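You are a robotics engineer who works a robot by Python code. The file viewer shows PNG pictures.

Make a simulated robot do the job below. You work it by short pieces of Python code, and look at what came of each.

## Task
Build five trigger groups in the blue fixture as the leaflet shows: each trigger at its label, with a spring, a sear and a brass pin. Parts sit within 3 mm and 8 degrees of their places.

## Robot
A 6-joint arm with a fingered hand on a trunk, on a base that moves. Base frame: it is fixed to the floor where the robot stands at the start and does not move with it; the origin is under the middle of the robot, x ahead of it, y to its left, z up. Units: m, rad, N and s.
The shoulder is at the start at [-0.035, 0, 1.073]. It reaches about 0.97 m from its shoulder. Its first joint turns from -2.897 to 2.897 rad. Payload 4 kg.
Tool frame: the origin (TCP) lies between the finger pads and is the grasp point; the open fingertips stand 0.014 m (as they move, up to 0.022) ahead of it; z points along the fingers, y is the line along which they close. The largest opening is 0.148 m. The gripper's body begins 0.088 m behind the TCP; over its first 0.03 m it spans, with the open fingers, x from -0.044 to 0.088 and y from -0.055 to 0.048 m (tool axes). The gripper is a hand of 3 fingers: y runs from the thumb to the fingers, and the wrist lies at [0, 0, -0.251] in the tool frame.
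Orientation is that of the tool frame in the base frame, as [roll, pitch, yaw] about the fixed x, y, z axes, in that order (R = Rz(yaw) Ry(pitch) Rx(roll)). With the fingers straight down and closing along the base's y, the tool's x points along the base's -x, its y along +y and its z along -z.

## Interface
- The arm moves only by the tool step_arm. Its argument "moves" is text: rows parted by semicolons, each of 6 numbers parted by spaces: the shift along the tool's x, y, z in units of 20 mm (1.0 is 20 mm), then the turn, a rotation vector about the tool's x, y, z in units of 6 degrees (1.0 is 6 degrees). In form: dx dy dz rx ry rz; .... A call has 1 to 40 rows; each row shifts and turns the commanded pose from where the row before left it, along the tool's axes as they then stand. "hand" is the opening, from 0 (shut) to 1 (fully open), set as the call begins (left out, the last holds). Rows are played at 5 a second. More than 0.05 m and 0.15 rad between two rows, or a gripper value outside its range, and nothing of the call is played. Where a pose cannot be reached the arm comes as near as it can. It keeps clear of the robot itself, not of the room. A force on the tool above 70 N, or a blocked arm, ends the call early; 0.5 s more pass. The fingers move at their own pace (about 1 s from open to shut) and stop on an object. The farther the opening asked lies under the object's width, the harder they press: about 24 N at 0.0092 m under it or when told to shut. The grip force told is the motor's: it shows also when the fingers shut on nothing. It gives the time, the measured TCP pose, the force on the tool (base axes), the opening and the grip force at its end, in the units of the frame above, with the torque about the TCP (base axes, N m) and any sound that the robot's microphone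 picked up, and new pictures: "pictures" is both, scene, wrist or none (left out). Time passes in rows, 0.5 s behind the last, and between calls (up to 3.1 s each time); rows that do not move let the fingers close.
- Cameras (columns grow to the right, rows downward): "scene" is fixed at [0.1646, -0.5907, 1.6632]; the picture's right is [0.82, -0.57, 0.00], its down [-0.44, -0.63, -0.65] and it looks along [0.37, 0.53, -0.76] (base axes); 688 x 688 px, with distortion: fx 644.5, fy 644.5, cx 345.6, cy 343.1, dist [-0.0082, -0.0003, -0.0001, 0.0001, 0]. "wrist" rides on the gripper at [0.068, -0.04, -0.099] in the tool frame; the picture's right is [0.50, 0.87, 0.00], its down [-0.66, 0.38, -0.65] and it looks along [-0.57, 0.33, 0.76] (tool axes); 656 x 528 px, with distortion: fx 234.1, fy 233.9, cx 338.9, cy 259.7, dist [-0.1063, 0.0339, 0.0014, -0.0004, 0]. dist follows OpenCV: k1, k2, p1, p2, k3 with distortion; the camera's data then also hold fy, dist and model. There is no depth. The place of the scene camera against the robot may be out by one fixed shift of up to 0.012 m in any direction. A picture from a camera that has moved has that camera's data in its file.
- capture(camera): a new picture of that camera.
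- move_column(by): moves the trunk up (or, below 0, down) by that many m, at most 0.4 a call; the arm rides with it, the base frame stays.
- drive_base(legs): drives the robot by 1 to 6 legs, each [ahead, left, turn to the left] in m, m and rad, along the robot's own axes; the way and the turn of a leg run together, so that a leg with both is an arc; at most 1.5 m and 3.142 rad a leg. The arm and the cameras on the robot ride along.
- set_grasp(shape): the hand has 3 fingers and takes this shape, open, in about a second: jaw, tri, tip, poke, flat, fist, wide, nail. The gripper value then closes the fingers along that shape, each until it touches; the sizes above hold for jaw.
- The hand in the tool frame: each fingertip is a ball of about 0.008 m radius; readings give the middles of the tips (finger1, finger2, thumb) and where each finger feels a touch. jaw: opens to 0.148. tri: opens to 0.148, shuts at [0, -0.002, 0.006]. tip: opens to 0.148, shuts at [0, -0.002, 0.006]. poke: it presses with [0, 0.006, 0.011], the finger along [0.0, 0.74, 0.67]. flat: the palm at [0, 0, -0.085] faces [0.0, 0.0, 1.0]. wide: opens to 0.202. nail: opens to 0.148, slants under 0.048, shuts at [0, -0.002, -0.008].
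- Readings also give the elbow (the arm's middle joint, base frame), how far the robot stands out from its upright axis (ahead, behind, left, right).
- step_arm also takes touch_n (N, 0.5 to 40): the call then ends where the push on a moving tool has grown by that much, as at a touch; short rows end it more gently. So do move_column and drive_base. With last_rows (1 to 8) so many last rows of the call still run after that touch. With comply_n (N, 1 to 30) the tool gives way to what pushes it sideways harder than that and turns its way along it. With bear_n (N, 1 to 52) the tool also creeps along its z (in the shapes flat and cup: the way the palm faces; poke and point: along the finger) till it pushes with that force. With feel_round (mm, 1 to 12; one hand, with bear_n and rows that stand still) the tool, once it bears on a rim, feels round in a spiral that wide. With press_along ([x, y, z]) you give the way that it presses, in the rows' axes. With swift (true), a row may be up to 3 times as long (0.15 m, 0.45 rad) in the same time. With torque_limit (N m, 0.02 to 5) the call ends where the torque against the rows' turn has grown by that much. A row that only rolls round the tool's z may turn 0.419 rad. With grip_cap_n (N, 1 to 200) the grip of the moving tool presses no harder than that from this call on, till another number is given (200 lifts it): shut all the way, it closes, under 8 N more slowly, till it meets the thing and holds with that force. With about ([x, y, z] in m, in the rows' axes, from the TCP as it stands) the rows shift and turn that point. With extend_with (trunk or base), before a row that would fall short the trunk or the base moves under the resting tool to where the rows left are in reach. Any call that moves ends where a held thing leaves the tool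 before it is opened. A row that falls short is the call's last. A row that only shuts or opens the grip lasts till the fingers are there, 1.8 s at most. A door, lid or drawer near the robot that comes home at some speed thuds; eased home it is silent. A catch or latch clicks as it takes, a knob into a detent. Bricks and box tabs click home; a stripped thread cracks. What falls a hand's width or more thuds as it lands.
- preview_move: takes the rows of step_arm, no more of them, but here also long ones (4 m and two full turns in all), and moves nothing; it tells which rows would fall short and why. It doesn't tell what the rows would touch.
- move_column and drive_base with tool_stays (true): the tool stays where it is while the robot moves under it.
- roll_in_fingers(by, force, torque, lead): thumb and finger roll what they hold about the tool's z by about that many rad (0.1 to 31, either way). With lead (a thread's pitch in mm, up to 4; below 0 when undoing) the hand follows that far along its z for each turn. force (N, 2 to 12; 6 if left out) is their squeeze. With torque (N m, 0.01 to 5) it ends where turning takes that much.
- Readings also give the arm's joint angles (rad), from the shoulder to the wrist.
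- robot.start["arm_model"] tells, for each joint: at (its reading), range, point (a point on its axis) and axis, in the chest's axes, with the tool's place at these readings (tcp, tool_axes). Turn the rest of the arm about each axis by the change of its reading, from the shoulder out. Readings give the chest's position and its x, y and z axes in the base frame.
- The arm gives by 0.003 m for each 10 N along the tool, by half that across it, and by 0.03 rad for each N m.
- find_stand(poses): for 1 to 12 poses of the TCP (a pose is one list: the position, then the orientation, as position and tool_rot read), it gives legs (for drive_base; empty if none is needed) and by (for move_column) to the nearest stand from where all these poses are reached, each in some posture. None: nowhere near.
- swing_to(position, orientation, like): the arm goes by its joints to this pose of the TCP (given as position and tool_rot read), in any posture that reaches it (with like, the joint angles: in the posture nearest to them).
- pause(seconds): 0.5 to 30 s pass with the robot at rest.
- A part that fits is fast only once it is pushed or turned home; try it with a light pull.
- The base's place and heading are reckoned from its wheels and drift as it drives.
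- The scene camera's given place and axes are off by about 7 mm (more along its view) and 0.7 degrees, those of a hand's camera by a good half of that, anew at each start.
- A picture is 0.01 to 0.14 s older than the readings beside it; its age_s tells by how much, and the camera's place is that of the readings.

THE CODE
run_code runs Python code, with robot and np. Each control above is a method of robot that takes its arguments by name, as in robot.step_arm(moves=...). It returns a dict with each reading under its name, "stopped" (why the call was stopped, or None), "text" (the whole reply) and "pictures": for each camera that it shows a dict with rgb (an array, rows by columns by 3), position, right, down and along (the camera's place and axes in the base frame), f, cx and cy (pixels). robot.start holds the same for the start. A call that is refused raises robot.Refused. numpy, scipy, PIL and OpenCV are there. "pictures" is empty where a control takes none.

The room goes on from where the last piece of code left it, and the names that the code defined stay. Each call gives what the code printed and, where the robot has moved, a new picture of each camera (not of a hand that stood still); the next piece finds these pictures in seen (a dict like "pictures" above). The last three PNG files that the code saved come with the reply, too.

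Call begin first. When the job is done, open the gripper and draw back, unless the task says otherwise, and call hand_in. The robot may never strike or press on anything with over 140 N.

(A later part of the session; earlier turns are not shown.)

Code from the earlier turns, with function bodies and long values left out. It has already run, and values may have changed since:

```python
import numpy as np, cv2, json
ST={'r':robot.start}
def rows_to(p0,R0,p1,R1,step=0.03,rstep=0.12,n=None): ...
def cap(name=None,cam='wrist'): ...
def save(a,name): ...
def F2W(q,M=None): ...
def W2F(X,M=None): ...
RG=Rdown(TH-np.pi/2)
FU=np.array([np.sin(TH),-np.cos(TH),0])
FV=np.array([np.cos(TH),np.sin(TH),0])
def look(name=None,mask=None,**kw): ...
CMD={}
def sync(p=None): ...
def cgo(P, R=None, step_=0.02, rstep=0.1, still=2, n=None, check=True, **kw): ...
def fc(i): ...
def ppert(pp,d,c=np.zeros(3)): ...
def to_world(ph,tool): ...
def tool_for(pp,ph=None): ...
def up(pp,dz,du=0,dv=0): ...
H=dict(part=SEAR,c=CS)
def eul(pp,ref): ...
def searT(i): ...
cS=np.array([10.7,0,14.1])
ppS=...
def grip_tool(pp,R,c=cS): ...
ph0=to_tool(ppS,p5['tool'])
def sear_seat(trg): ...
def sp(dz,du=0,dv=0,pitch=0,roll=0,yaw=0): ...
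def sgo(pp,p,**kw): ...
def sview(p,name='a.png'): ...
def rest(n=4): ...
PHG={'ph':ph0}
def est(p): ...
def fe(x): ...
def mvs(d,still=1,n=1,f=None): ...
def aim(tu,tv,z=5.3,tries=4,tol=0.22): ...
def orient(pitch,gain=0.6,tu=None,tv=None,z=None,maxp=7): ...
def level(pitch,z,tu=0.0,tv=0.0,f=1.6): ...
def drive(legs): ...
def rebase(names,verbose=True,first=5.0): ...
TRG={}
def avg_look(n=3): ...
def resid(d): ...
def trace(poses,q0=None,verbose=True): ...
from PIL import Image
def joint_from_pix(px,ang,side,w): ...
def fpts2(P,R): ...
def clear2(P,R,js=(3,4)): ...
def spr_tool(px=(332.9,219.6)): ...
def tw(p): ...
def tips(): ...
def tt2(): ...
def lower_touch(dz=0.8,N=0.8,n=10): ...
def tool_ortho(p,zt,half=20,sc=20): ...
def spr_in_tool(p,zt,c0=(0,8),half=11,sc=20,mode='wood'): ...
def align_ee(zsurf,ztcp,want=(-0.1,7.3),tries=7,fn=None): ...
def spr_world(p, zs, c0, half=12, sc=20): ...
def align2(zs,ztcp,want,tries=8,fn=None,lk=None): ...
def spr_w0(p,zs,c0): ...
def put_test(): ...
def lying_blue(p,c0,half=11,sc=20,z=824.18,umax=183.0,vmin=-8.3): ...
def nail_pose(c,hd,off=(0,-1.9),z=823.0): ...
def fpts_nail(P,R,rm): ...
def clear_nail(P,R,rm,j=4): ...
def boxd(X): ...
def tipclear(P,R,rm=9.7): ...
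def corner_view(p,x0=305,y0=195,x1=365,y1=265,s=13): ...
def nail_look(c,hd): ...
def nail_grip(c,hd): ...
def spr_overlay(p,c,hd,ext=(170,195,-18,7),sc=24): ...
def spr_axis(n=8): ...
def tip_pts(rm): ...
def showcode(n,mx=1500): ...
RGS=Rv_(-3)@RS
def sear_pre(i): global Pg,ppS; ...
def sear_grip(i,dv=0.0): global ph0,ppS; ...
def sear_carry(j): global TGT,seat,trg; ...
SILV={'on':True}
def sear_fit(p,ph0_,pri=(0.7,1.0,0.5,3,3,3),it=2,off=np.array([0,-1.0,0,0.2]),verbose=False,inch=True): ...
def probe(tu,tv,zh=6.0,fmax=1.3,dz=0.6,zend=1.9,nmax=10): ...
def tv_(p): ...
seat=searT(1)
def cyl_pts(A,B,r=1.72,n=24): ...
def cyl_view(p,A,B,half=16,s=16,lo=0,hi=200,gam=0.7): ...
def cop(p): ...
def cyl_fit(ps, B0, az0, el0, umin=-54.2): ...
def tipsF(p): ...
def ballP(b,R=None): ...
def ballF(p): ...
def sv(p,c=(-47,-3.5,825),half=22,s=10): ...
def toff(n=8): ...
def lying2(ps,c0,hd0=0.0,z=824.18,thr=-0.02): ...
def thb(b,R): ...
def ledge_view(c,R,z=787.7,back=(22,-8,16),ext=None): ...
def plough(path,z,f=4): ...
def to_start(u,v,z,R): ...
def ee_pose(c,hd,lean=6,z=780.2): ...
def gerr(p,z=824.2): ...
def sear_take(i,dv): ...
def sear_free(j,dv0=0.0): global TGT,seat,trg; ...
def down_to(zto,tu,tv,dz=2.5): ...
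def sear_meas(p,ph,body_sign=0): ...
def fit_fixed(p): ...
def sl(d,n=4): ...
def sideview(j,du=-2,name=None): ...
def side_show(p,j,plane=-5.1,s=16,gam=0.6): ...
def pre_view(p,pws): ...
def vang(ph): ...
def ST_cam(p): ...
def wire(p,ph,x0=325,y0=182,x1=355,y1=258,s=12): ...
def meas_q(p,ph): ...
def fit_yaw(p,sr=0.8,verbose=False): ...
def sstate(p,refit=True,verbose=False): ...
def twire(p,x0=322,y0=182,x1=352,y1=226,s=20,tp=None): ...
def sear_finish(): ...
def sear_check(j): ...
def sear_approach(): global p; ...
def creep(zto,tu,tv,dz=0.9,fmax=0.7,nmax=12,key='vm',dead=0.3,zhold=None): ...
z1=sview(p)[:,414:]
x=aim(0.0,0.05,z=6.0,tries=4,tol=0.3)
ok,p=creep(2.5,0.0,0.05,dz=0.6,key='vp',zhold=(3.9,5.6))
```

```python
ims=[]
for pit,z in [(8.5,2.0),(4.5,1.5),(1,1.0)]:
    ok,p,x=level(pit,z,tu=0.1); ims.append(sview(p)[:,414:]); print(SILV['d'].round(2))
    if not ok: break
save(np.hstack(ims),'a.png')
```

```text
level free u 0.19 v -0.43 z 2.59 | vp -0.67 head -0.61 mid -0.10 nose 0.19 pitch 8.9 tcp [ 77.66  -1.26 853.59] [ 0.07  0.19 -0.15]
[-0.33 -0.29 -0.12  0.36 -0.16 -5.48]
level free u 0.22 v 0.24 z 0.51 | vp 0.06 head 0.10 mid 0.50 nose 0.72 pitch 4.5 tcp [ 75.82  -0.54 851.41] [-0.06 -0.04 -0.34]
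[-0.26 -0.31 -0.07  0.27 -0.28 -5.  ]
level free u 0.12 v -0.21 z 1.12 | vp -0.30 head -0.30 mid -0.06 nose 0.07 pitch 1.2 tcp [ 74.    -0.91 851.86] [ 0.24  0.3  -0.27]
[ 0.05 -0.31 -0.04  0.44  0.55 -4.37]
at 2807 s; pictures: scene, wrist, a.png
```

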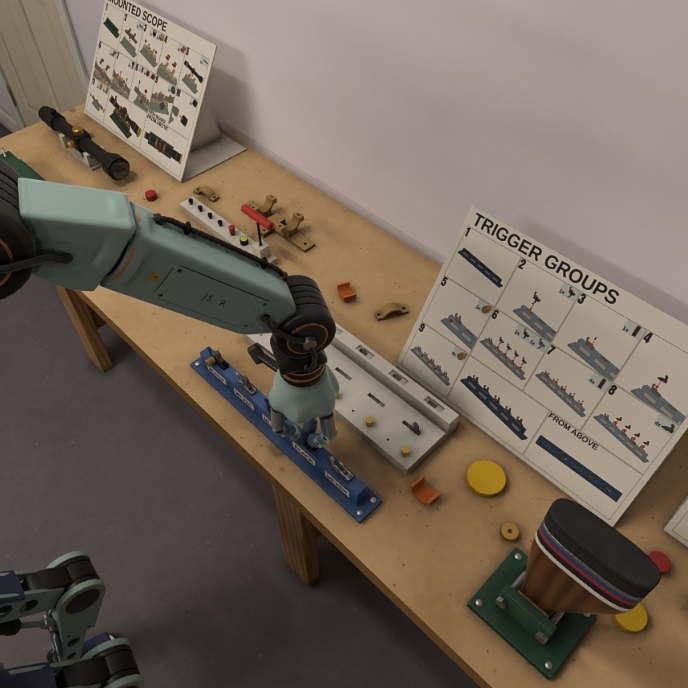

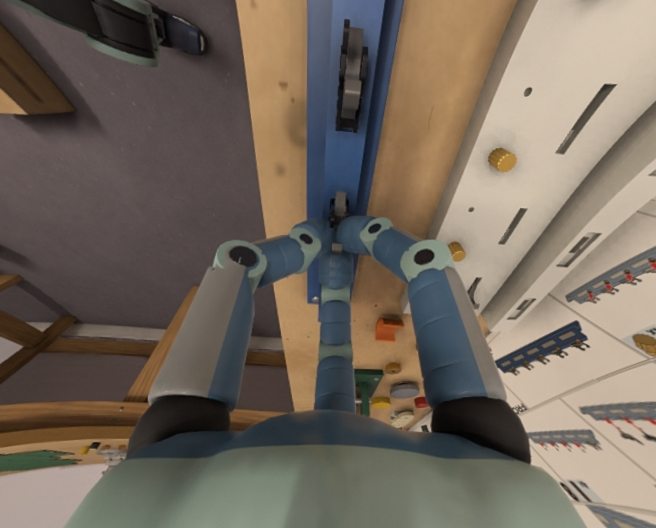

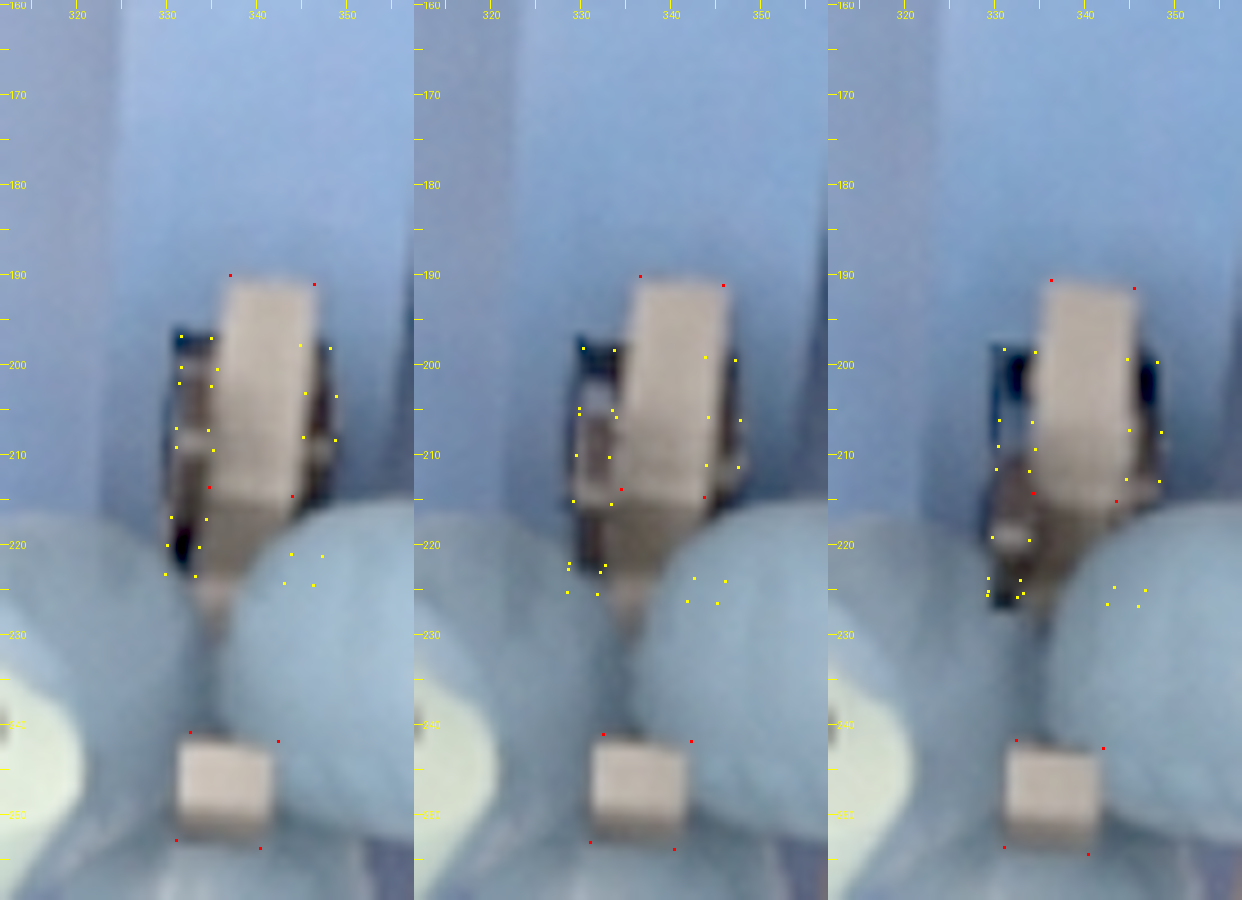

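```python
sear_finish()
```

```text
(np.float64(-0.11167401622786599), np.float64(0.14069237294884882), -0.45) True u -0.70 v 0.41 z 0.91 pitch 0.9 tcp [ 73.1   -0.29 851.63] [-0.02  0.07 -0.08] [-0.79  0.29]
(np.float64(0.3), np.float64(-0.16544089078841528), -0.45) True u 0.20 v -0.14 z 1.11 pitch 1.1 tcp [ 73.99  -0.88 851.78] [-0.    0.05 -0.06] [-2.08  0.2 ]
(np.float64(-0.09920620454854934), np.float64(0.055983835712897126), -0.45) True u 0.08 v -0.17 z 1.07 pitch 1.2 tcp [ 73.96  -0.88 851.79] [ 0.2  -0.06  0.02] [-2.13  0.45]
(np.float64(-0.04188080930334159), np.float64(0.06712758488430708), -0.45) True u -0.63 v 0.33 z 0.45 pitch 1.9 tcp [ 73.27  -0.63 851.17] [-0.08 -0.14 -0.1 ] [-0.71  0.59]
t 2816.0 r [12.3 13.9 12.9] w 8.6 gf 0.0 touch None None
t 2816.8 r [15.5 16.  16. ] w 14.1 gf 0.0 touch None None
True
at 2818 s; pictures: scene, wrist, a.png
```

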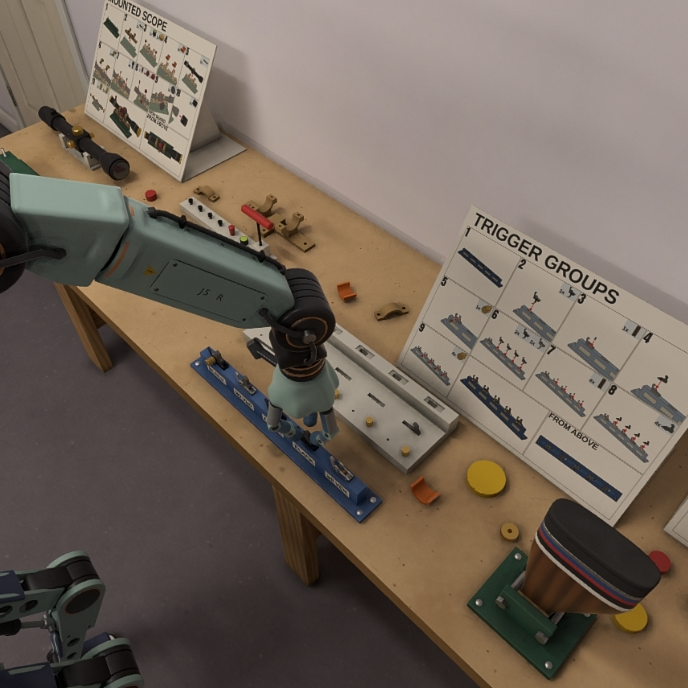

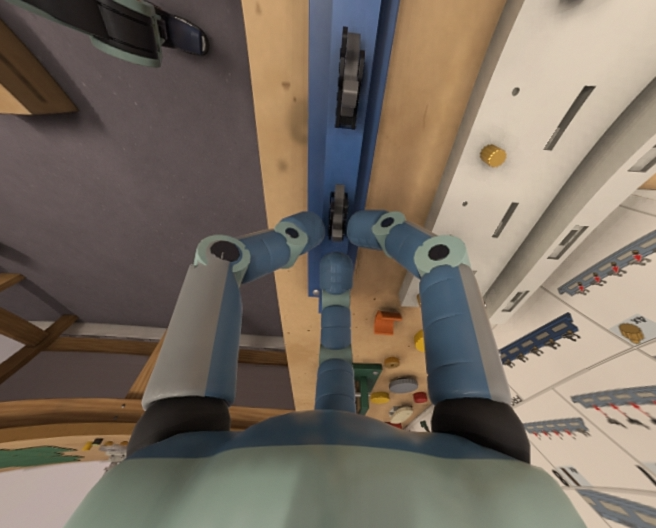

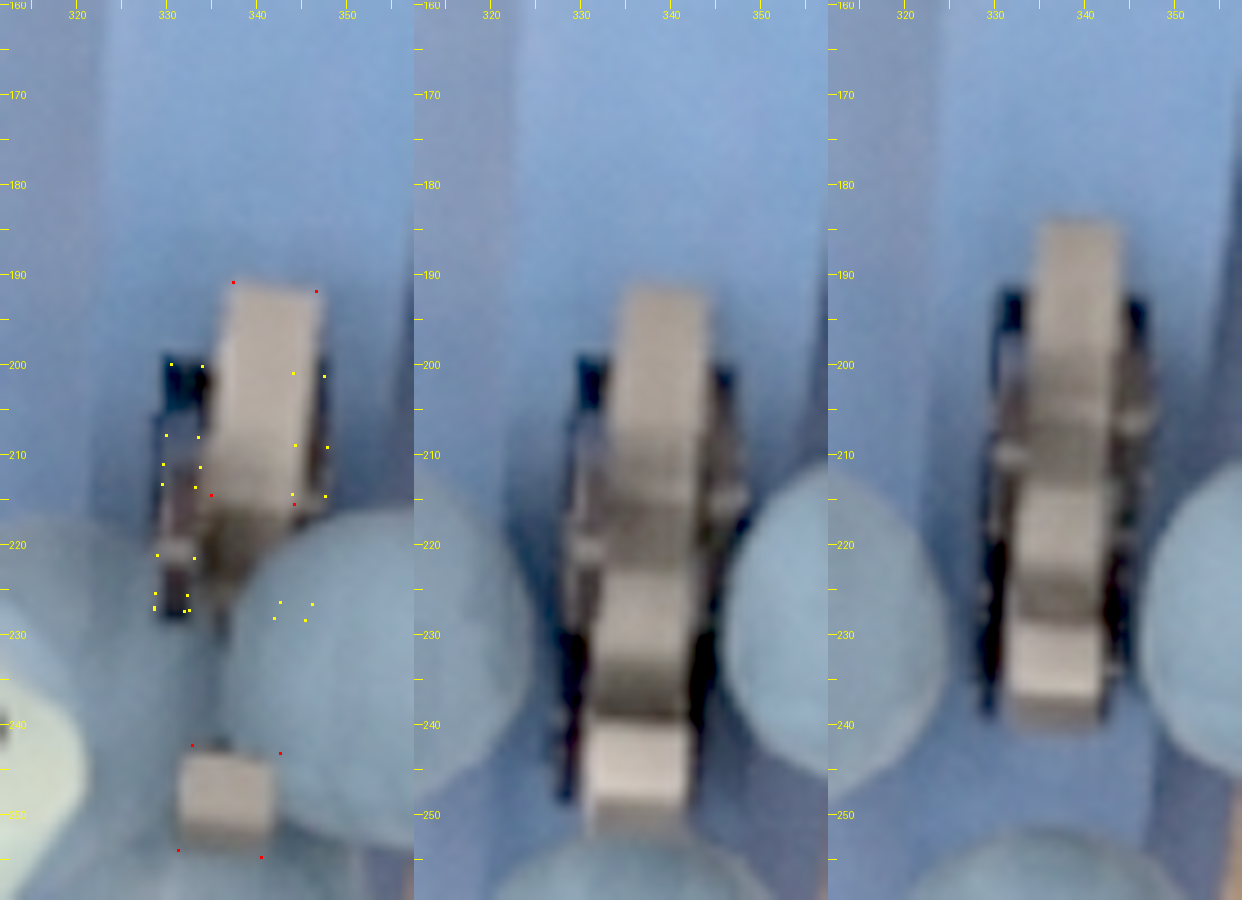

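```python
sear_check(3)
SILV['on']=False
cgo(np.r_[CMD['P'][:2],0.889],RG,still=0)
print(trace([(CMD['P'],CMD['R']),(grip_tool(searT(4),RGS)+np.array([0,0,0.06]),RGS),(grip_tool(searT(4),RGS),RGS)]))
```

```text
[ 0.56 -0.09 -0.96] [-0.3 -2.8  0.2] 115.5
[164. 143. 875.] [ 0.26  1.23  0.    0.21 -0.    1.49  0.09] min|q6| 0.99 False
[164. 143. 815.] [ 0.26  1.32  0.    0.21 -0.    1.41  0.09] min|q6| 1.41 False
(array([ 0.2574,  1.316 ,  0.    ,  0.2107, -0.0045,  1.4144,  0.0897]), np.False_)
at 2826 s; pictures: scene, wrist, b.png
```

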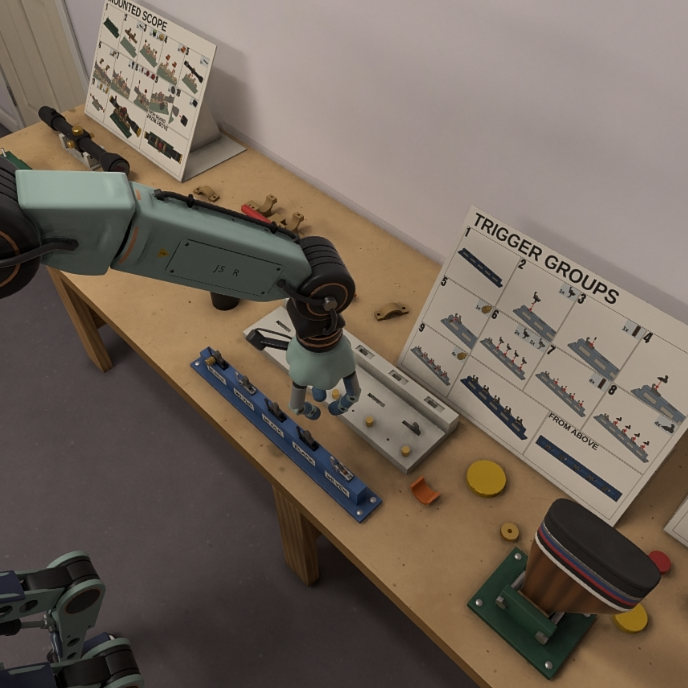

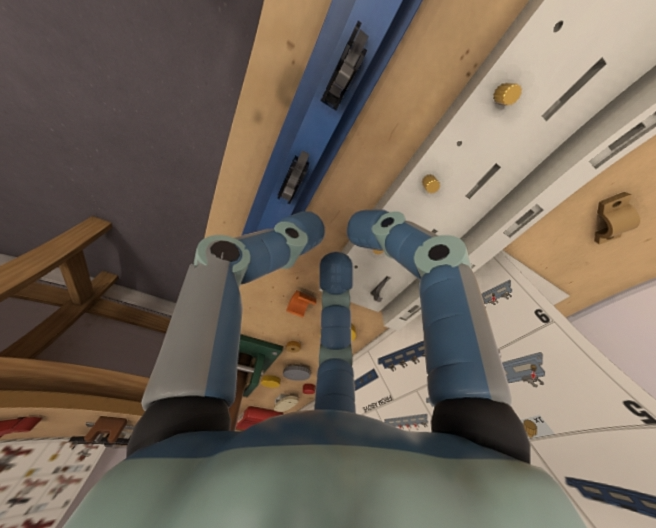

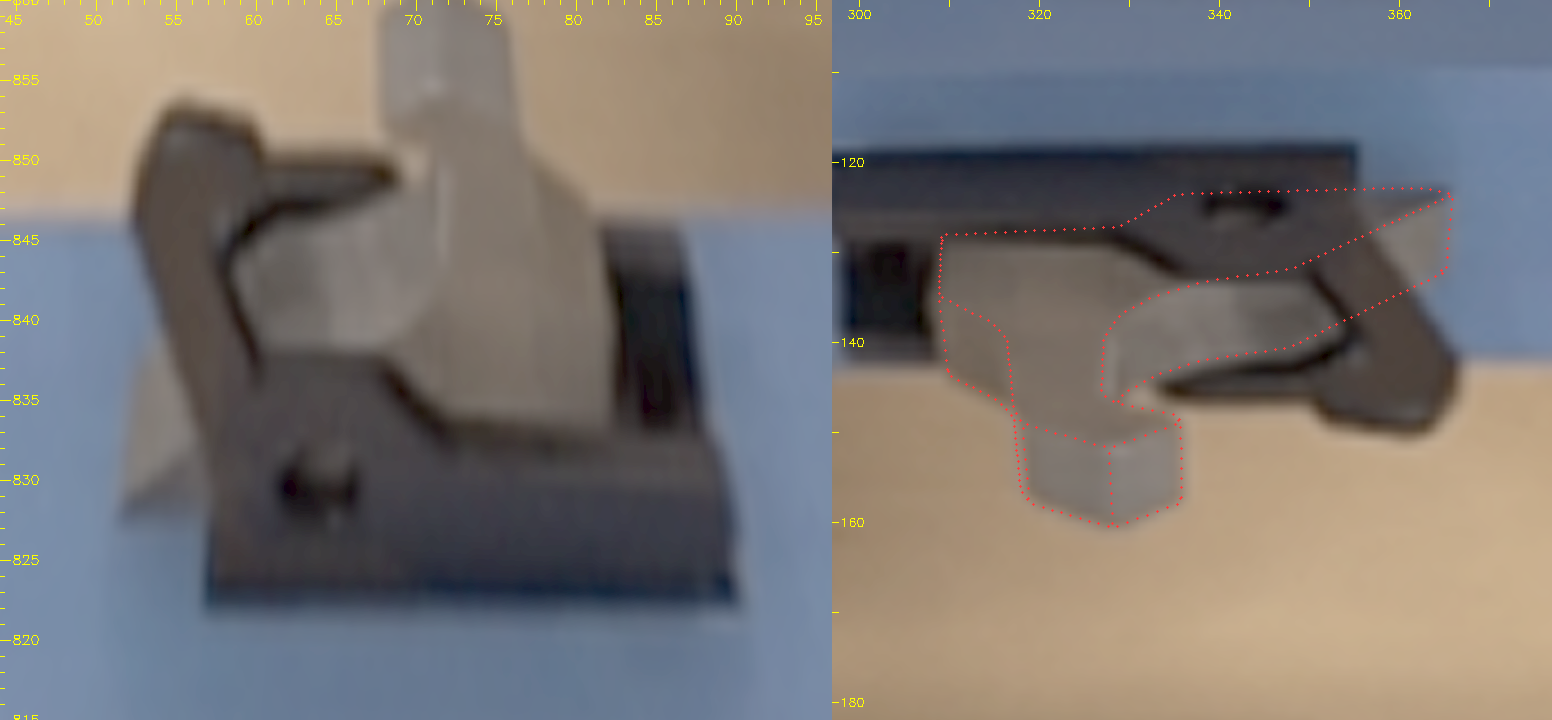

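```python
print(ST['r']['joints'] if 'joints' in ST['r'] else [k for k in ST['r']])
Pg4=grip_tool(searT(4),RGS)
rows=rows_to(CMD['P'],CMD['R'],Pg4+np.array([0,0,0.07]),RGS,0.05,0.14,None)+rows_to(Pg4+np.array([0,0,0.07]),RGS,Pg4,RGS,0.02,0.1,None)
print(trace([(CMD['P'],CMD['R']),(grip_tool(searT(3),RGS),RGS)]))
print([(j['range']) for j in robot.start['arm_model']['joints']] if isinstance(robot.start['arm_model'],dict) and 'joints' in robot.start['arm_model'] else str(robot.start['arm_model'])[:1500])
```

```text
['stopped', 'text', 'clock', 'position', 'tool_rot', 'force', 'torque', 'width', 'gripper_force', 'shape', 'fingertips', 'joint angles', 'elbow', "joints allow a turn about the tool's z of", 'trunk travel left (down, up)', 'robot x, y, heading', 'stands out', 'chest position', 'chest axes', 'pictures']
[ 88. 143. 815.] [ 0.16  1.07  0.    0.71 -0.02  1.17  0.2 ] min|q6| 0.97 True
(array([ 0.1577,  1.071 ,  0.    ,  0.7147, -0.0248,  1.171 ,  0.1967]), np.True_)
{'at': [0.45256, -0.12392, 0.0, 1.98793, 0.08186, 1.12609, -2.05303], 'range': [[-2.86234, 2.86234], [-1.46608, 2.05949], [0.0, 0.0], [0.03491, 2.56563], [-2.86234, 2.86234], [-2.00713, 2.00713], [-3.00197, 3.00197]], 'point': [[0.03, 0.0, -0.1675], [0.03, 0.0, 0.0], [0.0175, 0.0061, 0.1115], [0.0223, 0.0037, 0.3762], [0.1274, -0.0474, 0.3807], [0.3297, -0.1457, 0.3127], [0.3416, -0.1457, 0.2437]], 'axis': [[0.0, 0.0, -1.0], [0.4373, 0.8993, 0.0], [0.0, 0.0, 0.0], [0.4373, 0.8993, 0.0], [0.8609, -0.4186, -0.2891], [0.457, 0.886, 0.0782], [0.1687, 0.0, -0.9857]], 'slides': [False, False, False, False, False, False, False], 'tcp': [0.372, -0.1457, 0.0656], 'tool_axes': [[-0.9857, -0.0001, -0.1687], [-0.0001, 1.0, -0.0001], [0.1687, 0.0, -0.9857]]}
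at 2826 s; pictures: none, as the robot has not moved
```

```python
print(ST['r']['robot x, y, heading'],ST['r']['stands out'],ST['r']['trunk travel left (down, up)'])
st4=sear_seat(TRG[4]); P4,R4=tool_for(up(ppert(st4,np.array([0,0,0,0,13,0.]),np.zeros(3)),6,0,0))
for sh in [(0.05,0),(0.08,0),(0.10,0),(0.05,-0.05)]:
    s=np.array([sh[0],sh[1],0]); print(sh)
    trace([(CMD['P'],CMD['R']),(Pg4-s+np.array([0,0,0.07]),RGS),(Pg4-s,RGS),(Pg4-s+np.array([0,0,0.07]),RGS),(P4-s,R4)])
print(W2F(np.array([0,0,0.8])),FU,FV)
```

```text
[-0.1057, 0.0014, -0.006] [0.603, 0.302, 0.354, 0.26] [-0.225, 0.092]
(0.05, 0)
[156.  94. 885.] [ 0.28  0.9   0.    0.88 -0.    1.18  0.07] min|q6| 0.98 True
[156.  94. 815.] [ 0.28  0.99  0.    0.9  -0.    1.07  0.07] min|q6| 1.07 True
[156.  94. 885.] [ 0.28  0.9   0.    0.88 -0.    1.18  0.07] min|q6| 1.1 True
[141. -50. 854.] [ 0.46  0.67  0.    1.48  0.27  0.98 -0.41] min|q6| 0.98 True
(0.08, 0)
[150.  64. 885.] [0.29 0.79 0.   1.09 0.   1.08 0.05] min|q6| 0.97 True
[150.  64. 815.] [0.29 0.89 0.   1.11 0.   0.96 0.06] min|q6| 0.96 True
[150.  64. 885.] [0.29 0.79 0.   1.09 0.   1.08 0.05] min|q6| 1.0 True
[136. -80. 854.] [ 0.49  0.61  0.    1.6   0.29  0.92 -0.46] min|q6| 0.92 True
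(0.1, 0)
[147.  44. 885.] [0.3  0.73 0.   1.2  0.   1.02 0.04] min|q6| 0.96 True
[147.  44. 815.] [0.3  0.84 0.   1.22 0.   0.9  0.05] min|q6| 0.9 True
[147.  44. 885.] [0.3  0.73 0.   1.2  0.   1.02 0.04] min|q6| 0.94 True
[132. -99. 854.] [ 0.5   0.57  0.    1.68  0.3   0.89 -0.49] min|q6| 0.89 True
(0.05, -0.05)
[106. 102. 885.] [ 0.21  0.85  0.    0.97 -0.02  1.14  0.14] min|q6| 0.98 True
[106. 102. 815.] [ 0.2   0.94  0.    0.99 -0.02  1.02  0.15] min|q6| 1.02 True
[106. 102. 885.] [ 0.21  0.85  0.    0.97 -0.02  1.14  0.14] min|q6| 1.06 True
[ 92. -41. 854.] [ 0.38  0.62  0.    1.57  0.28  0.92 -0.35] min|q6| 0.92 True
[-132.593  -380.7916  800.    ] [ 0.1773 -0.9842  0.    ] [0.9842 0.1773 0.    ]
at 2826 s; pictures: none, as the robot has not moved
```

```python
cgo(F2W((fc(3),10,915)),RG,still=2)
drive([[0.05,0,0]])
cap('rb1'); rebase(['rb1']); sync()
p=look(); print(p['q'],W2F(p['tool'][0]).round(1),W2F(CMD['P']).round(1))
```

```text
position: [0.4696, -0.1329, 0.9143]
    robot x, y, heading: [-0.0569, -0.001, -0.007]
    chest position: [-0.1212, 0.0019, 1.0771]
    chest axes: [[0.9855, -0.0058, -0.1693], [0.0058, 1.0, 0.0], [0.1693, -0.001, 0.9856]]
0 rb1 {'n': 611, 'inl': 0.92, 'd': [0.3, -0.2, -0.6, -1.6, 1.1, 0.8], 'sd': [0.35, 0.37, 0.25]} [-0.1  0.6  0.3] [ 0.4  2.1 -0.1]
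1 rb1 {'n': 610, 'inl': 0.92, 'd': [-0.1, -0.1, -0.3, -0.7, 0.6, 0.2], 'sd': [0.24, 0.29, 0.2]} [-0.3  0.1  0.1] [ 0.1  1.  -0.2]
2 rb1 {'n': 610, 'inl': 0.92, 'd': [-0.0, 0.1, -0.1, -0.6, 0.5, 0.3], 'sd': [0.24, 0.29, 0.2]} [-0.   0.   0.1] [ 0.1  0.8 -0.1]
BASE [ 0.0018 -0.0006  0.    ] [0.     0.     0.0025]
{'n': 610, 'inl': 0.92, 'd': [-0.0, -0.0, -0.1, -0.3, 0.3, 0.2], 'sd': [0.18, 0.24, 0.17]} [ 81.   59.  914.6] [ 81.   59.  914.6]
at 2828 s; pictures: scene, wrist
```

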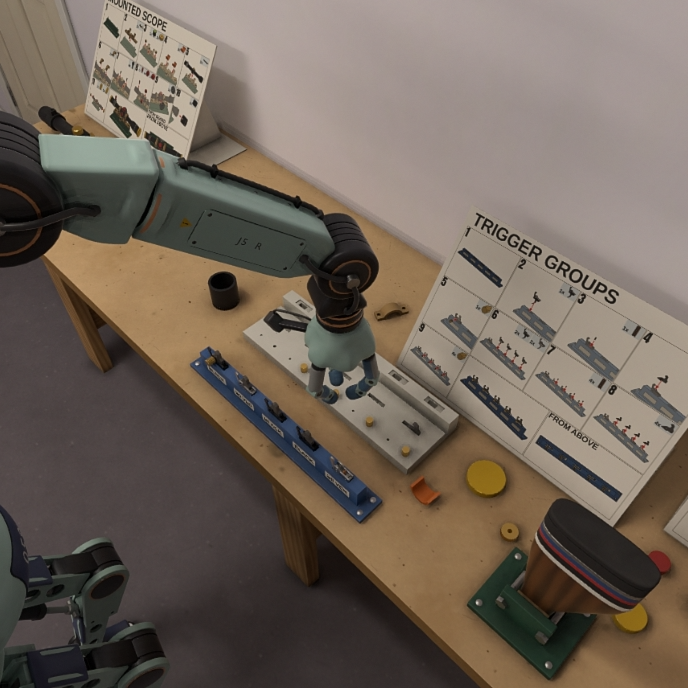

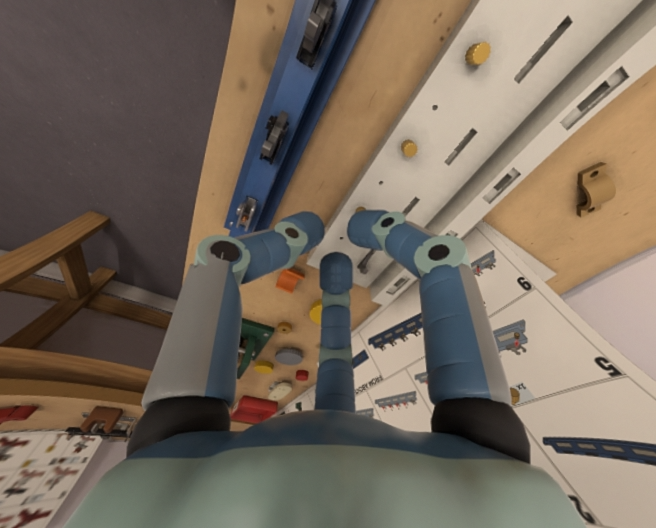

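```python
p,pw=sear_pre(4)
print((ppS[0].T@(pw[1]+pw[0]@cS/1000-ppS[1]-ppS[0]@cS/1000)*1000).round(2),eul(pw,ppS).round(1))
save(pre_view(p,[ppS,pw]),'a.png')
```

```text
[-0.36  0.21 -0.21] [159.34  60.01 815.34] {'n': 261, 'inl': 0.82, 'd': [-0.6, -0.4, 0.7, -0.1, -0.6, -0.4], 'sd': [0.1, 0.15, 0.15]} t 2833.8 r [15.9 16.  16. ] w 14.0 gf 0.1 touch None
res [-0.02 -0.07  0.08 -0.05  0.   -0.05  0.    0.13  0.    0.16  0.11  0.2  -0.03 -1.5 ] [-0.5   1.1   0.63 -0.07] [0.83 0.81]
fit d [-0.36  0.56 -0.15 -0.84 -7.09  0.84]
[-0.36  0.56 -0.15] [ 0.9 -7.1 -0.9]
at 2834 s; pictures: scene, wrist, a.png
```

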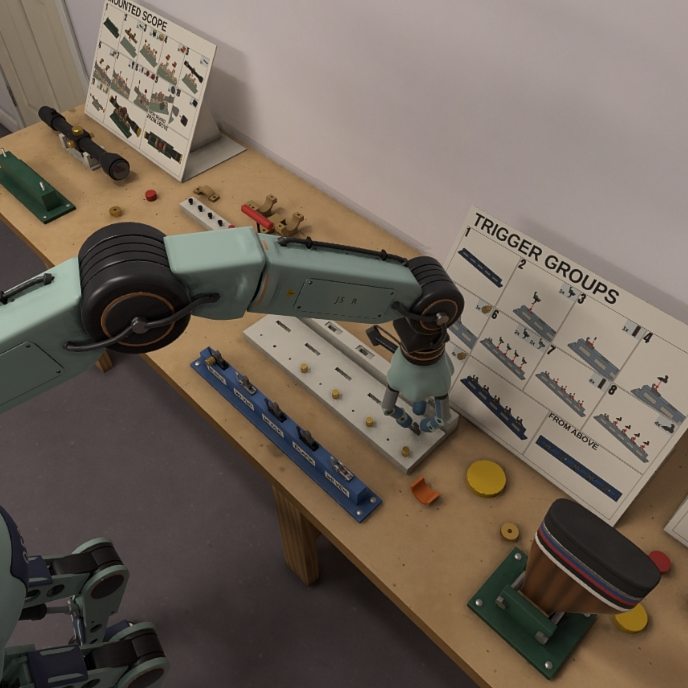

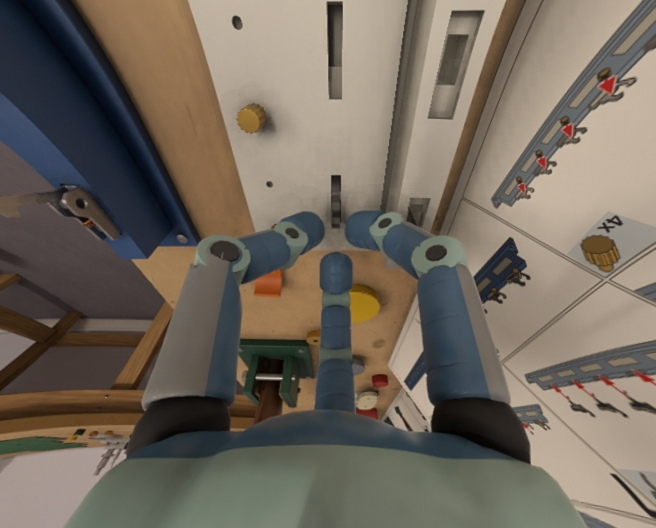

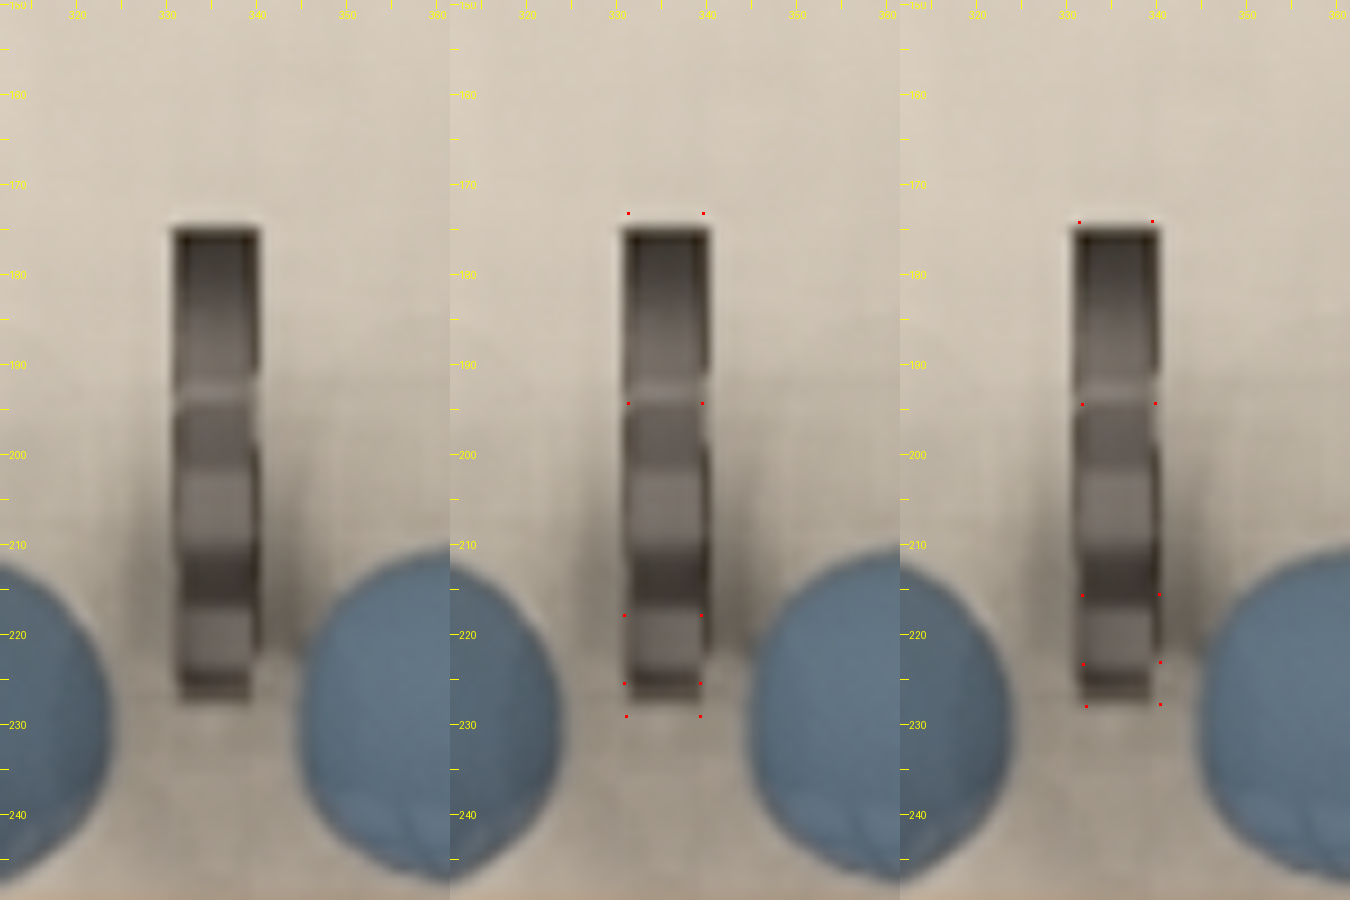

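```python
ppS=(ppS[0],ppS[1]-np.array(FU)*0.0003)
p=sear_take(4,0.1)
Image.open('a.png').save('b.png')
p=sear_free(4,0.3)
```

```text
e [-0.57 -0.37 -0.69] [-1.9 -2.9  7. ] 0.83 [0.09, 0.38, 0.13]
  e [-0.71 -0.38 -0.74] [-2.3 -2.9  7.4] 0.76 [0.03, -0.07, -0.11]
  e [ 1.01 -0.49  0.49] [-1.5 -2.   6. ] 0.77 [-0.27, 0.26, 0.17]
  e [0.43 0.34 0.52] [-2.5 -3.7  7.2] 0.83 [-0.12, 0.03, -0.07]
  e [-0.52  0.22 -0.64] [-1.3 -2.5  6.5] 0.84 [-0.2, 0.01, -0.54]
  e [ 0.32 -0.56  0.37] [-2.  -3.3  6.5] 0.83 [0.24, 0.01, -0.09]
t 2839.9 r [15.9 16.  16. ] w 14.0 gf 0.0 touch None [-0.1  -0.15 -0.23]
t 2842.6 r [9.9 8.7 8.8] w 2.2 gf 3.1 touch [[2.9, 2.4, 5.4], [-3.7, 2.6, 6.6], [-0.2, -3.5, 5.6]]
t 2843.3 r [9.9 8.7 8.8] w 2.2 gf 3.1 touch [[3.2, 2.0, 5.7], [-2.8, 1.7, 6.0], [-0.3, -2.3, 6.3]] [159.24  59.66 815.69] [-0.09 -0.17 -0.01]
lift True t 2845.8 r [9.1 8.7 9.7] w 2.8 gf 4.2 touch [[3.4, 1.7, 5.1], [-3.1, 2.4, 6.2], [-1.0, -4.9, 5.8]]
res [-0.02 -0.91  0.02  0.51  0.    0.4  -0.   -0.19 -0.   -0.2   0.22 -0.16 -0.21  0.18] [-0.5   0.14 -0.09  0.22] [0.52 0.49]
d [ 0.92 -0.68  0.02  0.62 -2.74  0.59]
t 2851.2 r [ 9.1 10.   9.7] w 2.0 gf 4.0 touch [[3.0, 1.1, 5.8], [-4.4, 1.7, 5.9], [0.1, -3.4, 5.7]]
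res [-0.43  0.07 -0.14  0.25 -0.11  0.15  0.57 -0.42  0.8  -0.18  0.06  0.01 -0.09 -0.  ] [-0.31 -0.32 -0.08  0.48] [0.59 0.39]
[ 1.24 -0.91  0.05  0.88 -2.16 -1.09] [-1.1 -8.   0.8]
res [-0.43  0.08 -0.14  0.25 -0.11  0.15  0.56 -0.43  0.78 -0.2   0.07  0.01 -0.1  -0.02] [-0.31 -0.32 -0.08  0.48] [0.59 0.39]
[ 1.24 -0.02  0.04  0.75 -2.16 -1.26] [-1.3 -8.   0.7]
at 2851 s; pictures: scene, wrist, b.png, a.png
```

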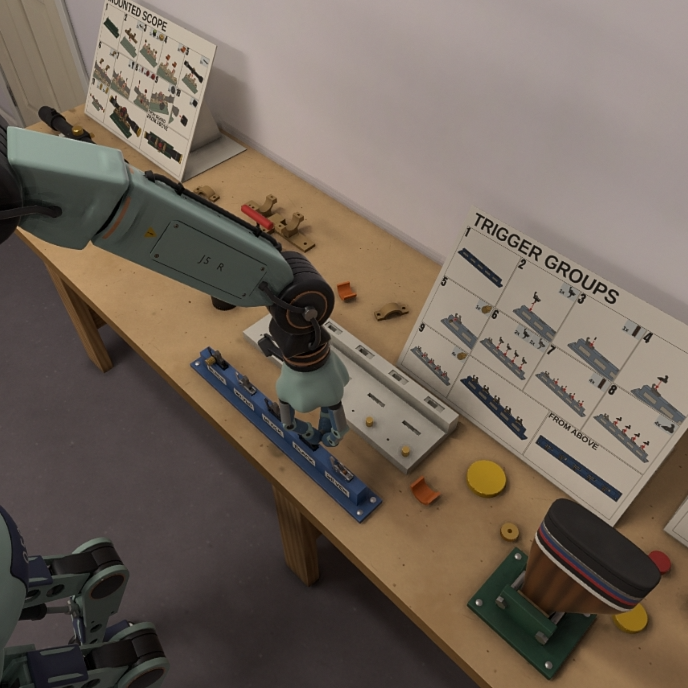

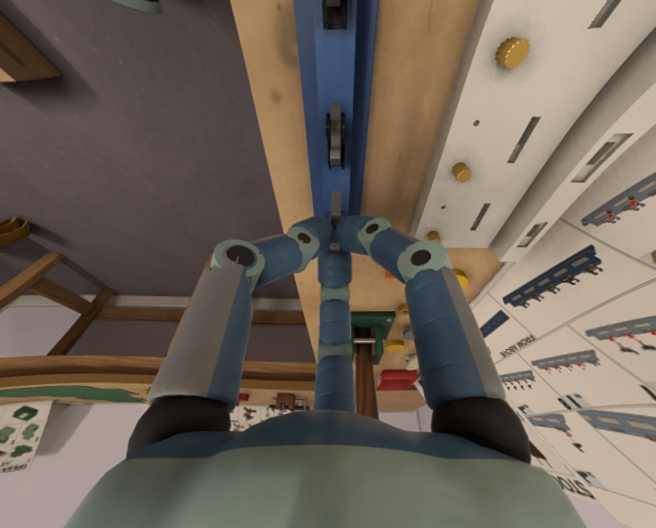

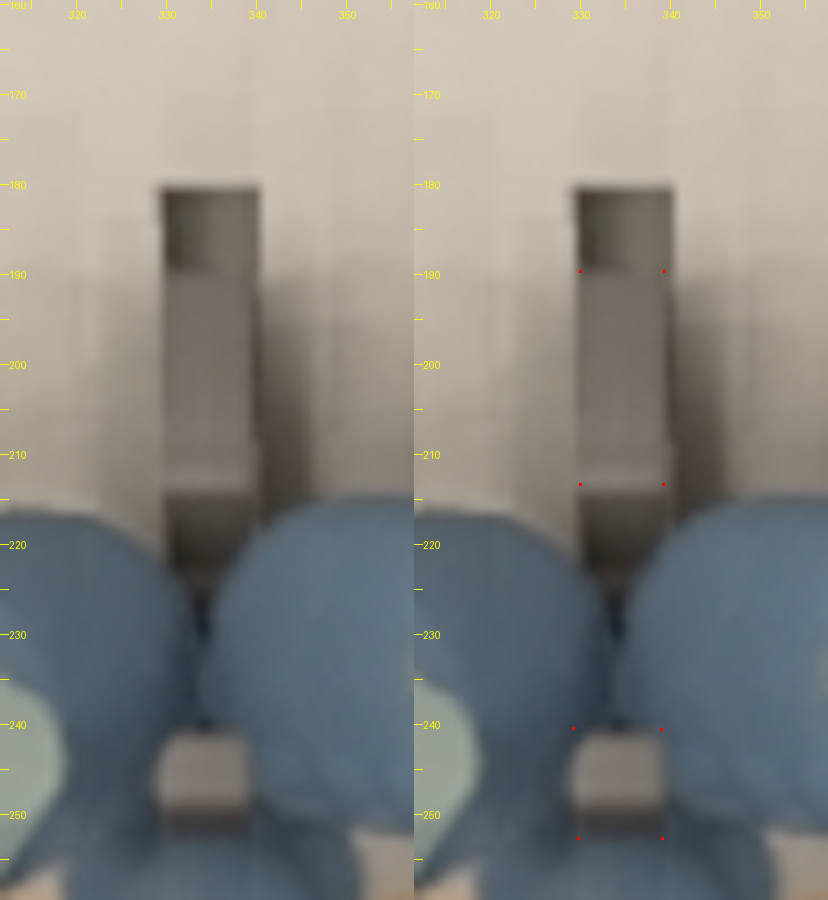

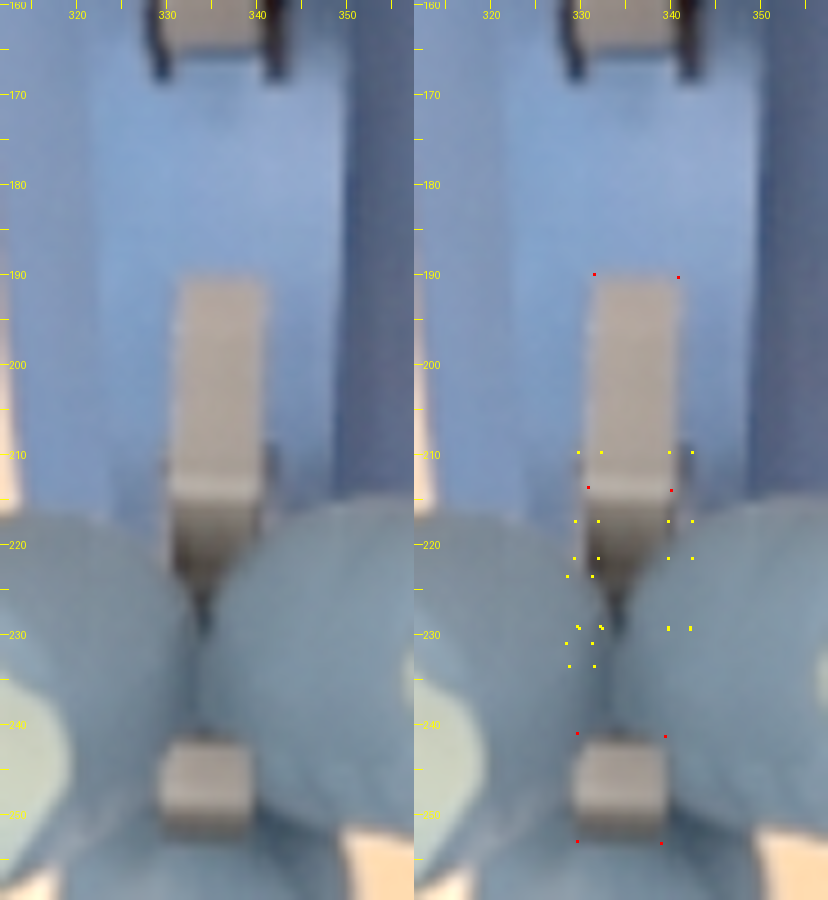

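```python
PHG['ph']=ppert(ph0,np.array([0.6,-0.6,0,0,0,0.]),cS); SILV['silver']=False
fit_yaw(p,0.6,True); PHG['ph']=H['ph']; SILV['on']=3; print(eul(to_world(H['ph'],p['tool']),seat).round(1),round(vang(H['ph']),1))
sgo(sp(35,-38,0.8,pitch=-5),p,still=3); p=avg_look(4); fit_yaw(p,0.4,True); PHG['ph']=H['ph']; print(eul(to_world(H['ph'],p['tool']),seat).round(1)); z1=sview(p)[:,414:]
sgo(sp(31,0,0.9,pitch=-5),p,still=2,step_=0.01)
p=avg_look(3); fit_yaw(p,0.5,True); x=est(p); print(fe(x),p['q'])
save(np.hstack([z1,sview(p)]),'a.png')
```

```text
res [-0.27 -0.11  0.19  0.12 -0.09 -0.11  0.24 -0.35  0.15] [-0.1  -0.29 -0.04  0.49] d [ 0.71 -0.14 -0.04  0.05 -2.02 -1.74]
[-1.7 -7.8  0. ] -1.1
res [-0.23 -0.13  0.02  0.13  0.16 -0.16  0.11 -0.37  0.21] [-0.15  0.15 -0.32  0.72] d [-0.08  0.22 -0.12 -0.06  1.06  2.93]
[ 3.  -4.  -0.1]
res [-0.2   0.2   0.15 -0.11 -1.04 -0.02  0.36 -0.27  0.14] [-0.05 -0.05 -0.19  0.63] d [-0.01 -0.07 -0.09  0.21  0.5  -2.6 ]
u 0.85 v 1.88 z 32.25 | vp 1.53 head 1.65 mid 2.34 nose 2.73 pitch -4.5 tcp [144.7    1.79 883.34] {'n': 430, 'inl': 0.93, 'd': [-1.0, -0.0, 0.9, 0.7, 0.3, 0.4], 'sd': [0.15, 0.25, 0.22]}
at 2853 s; pictures: scene, wrist, a.png
```

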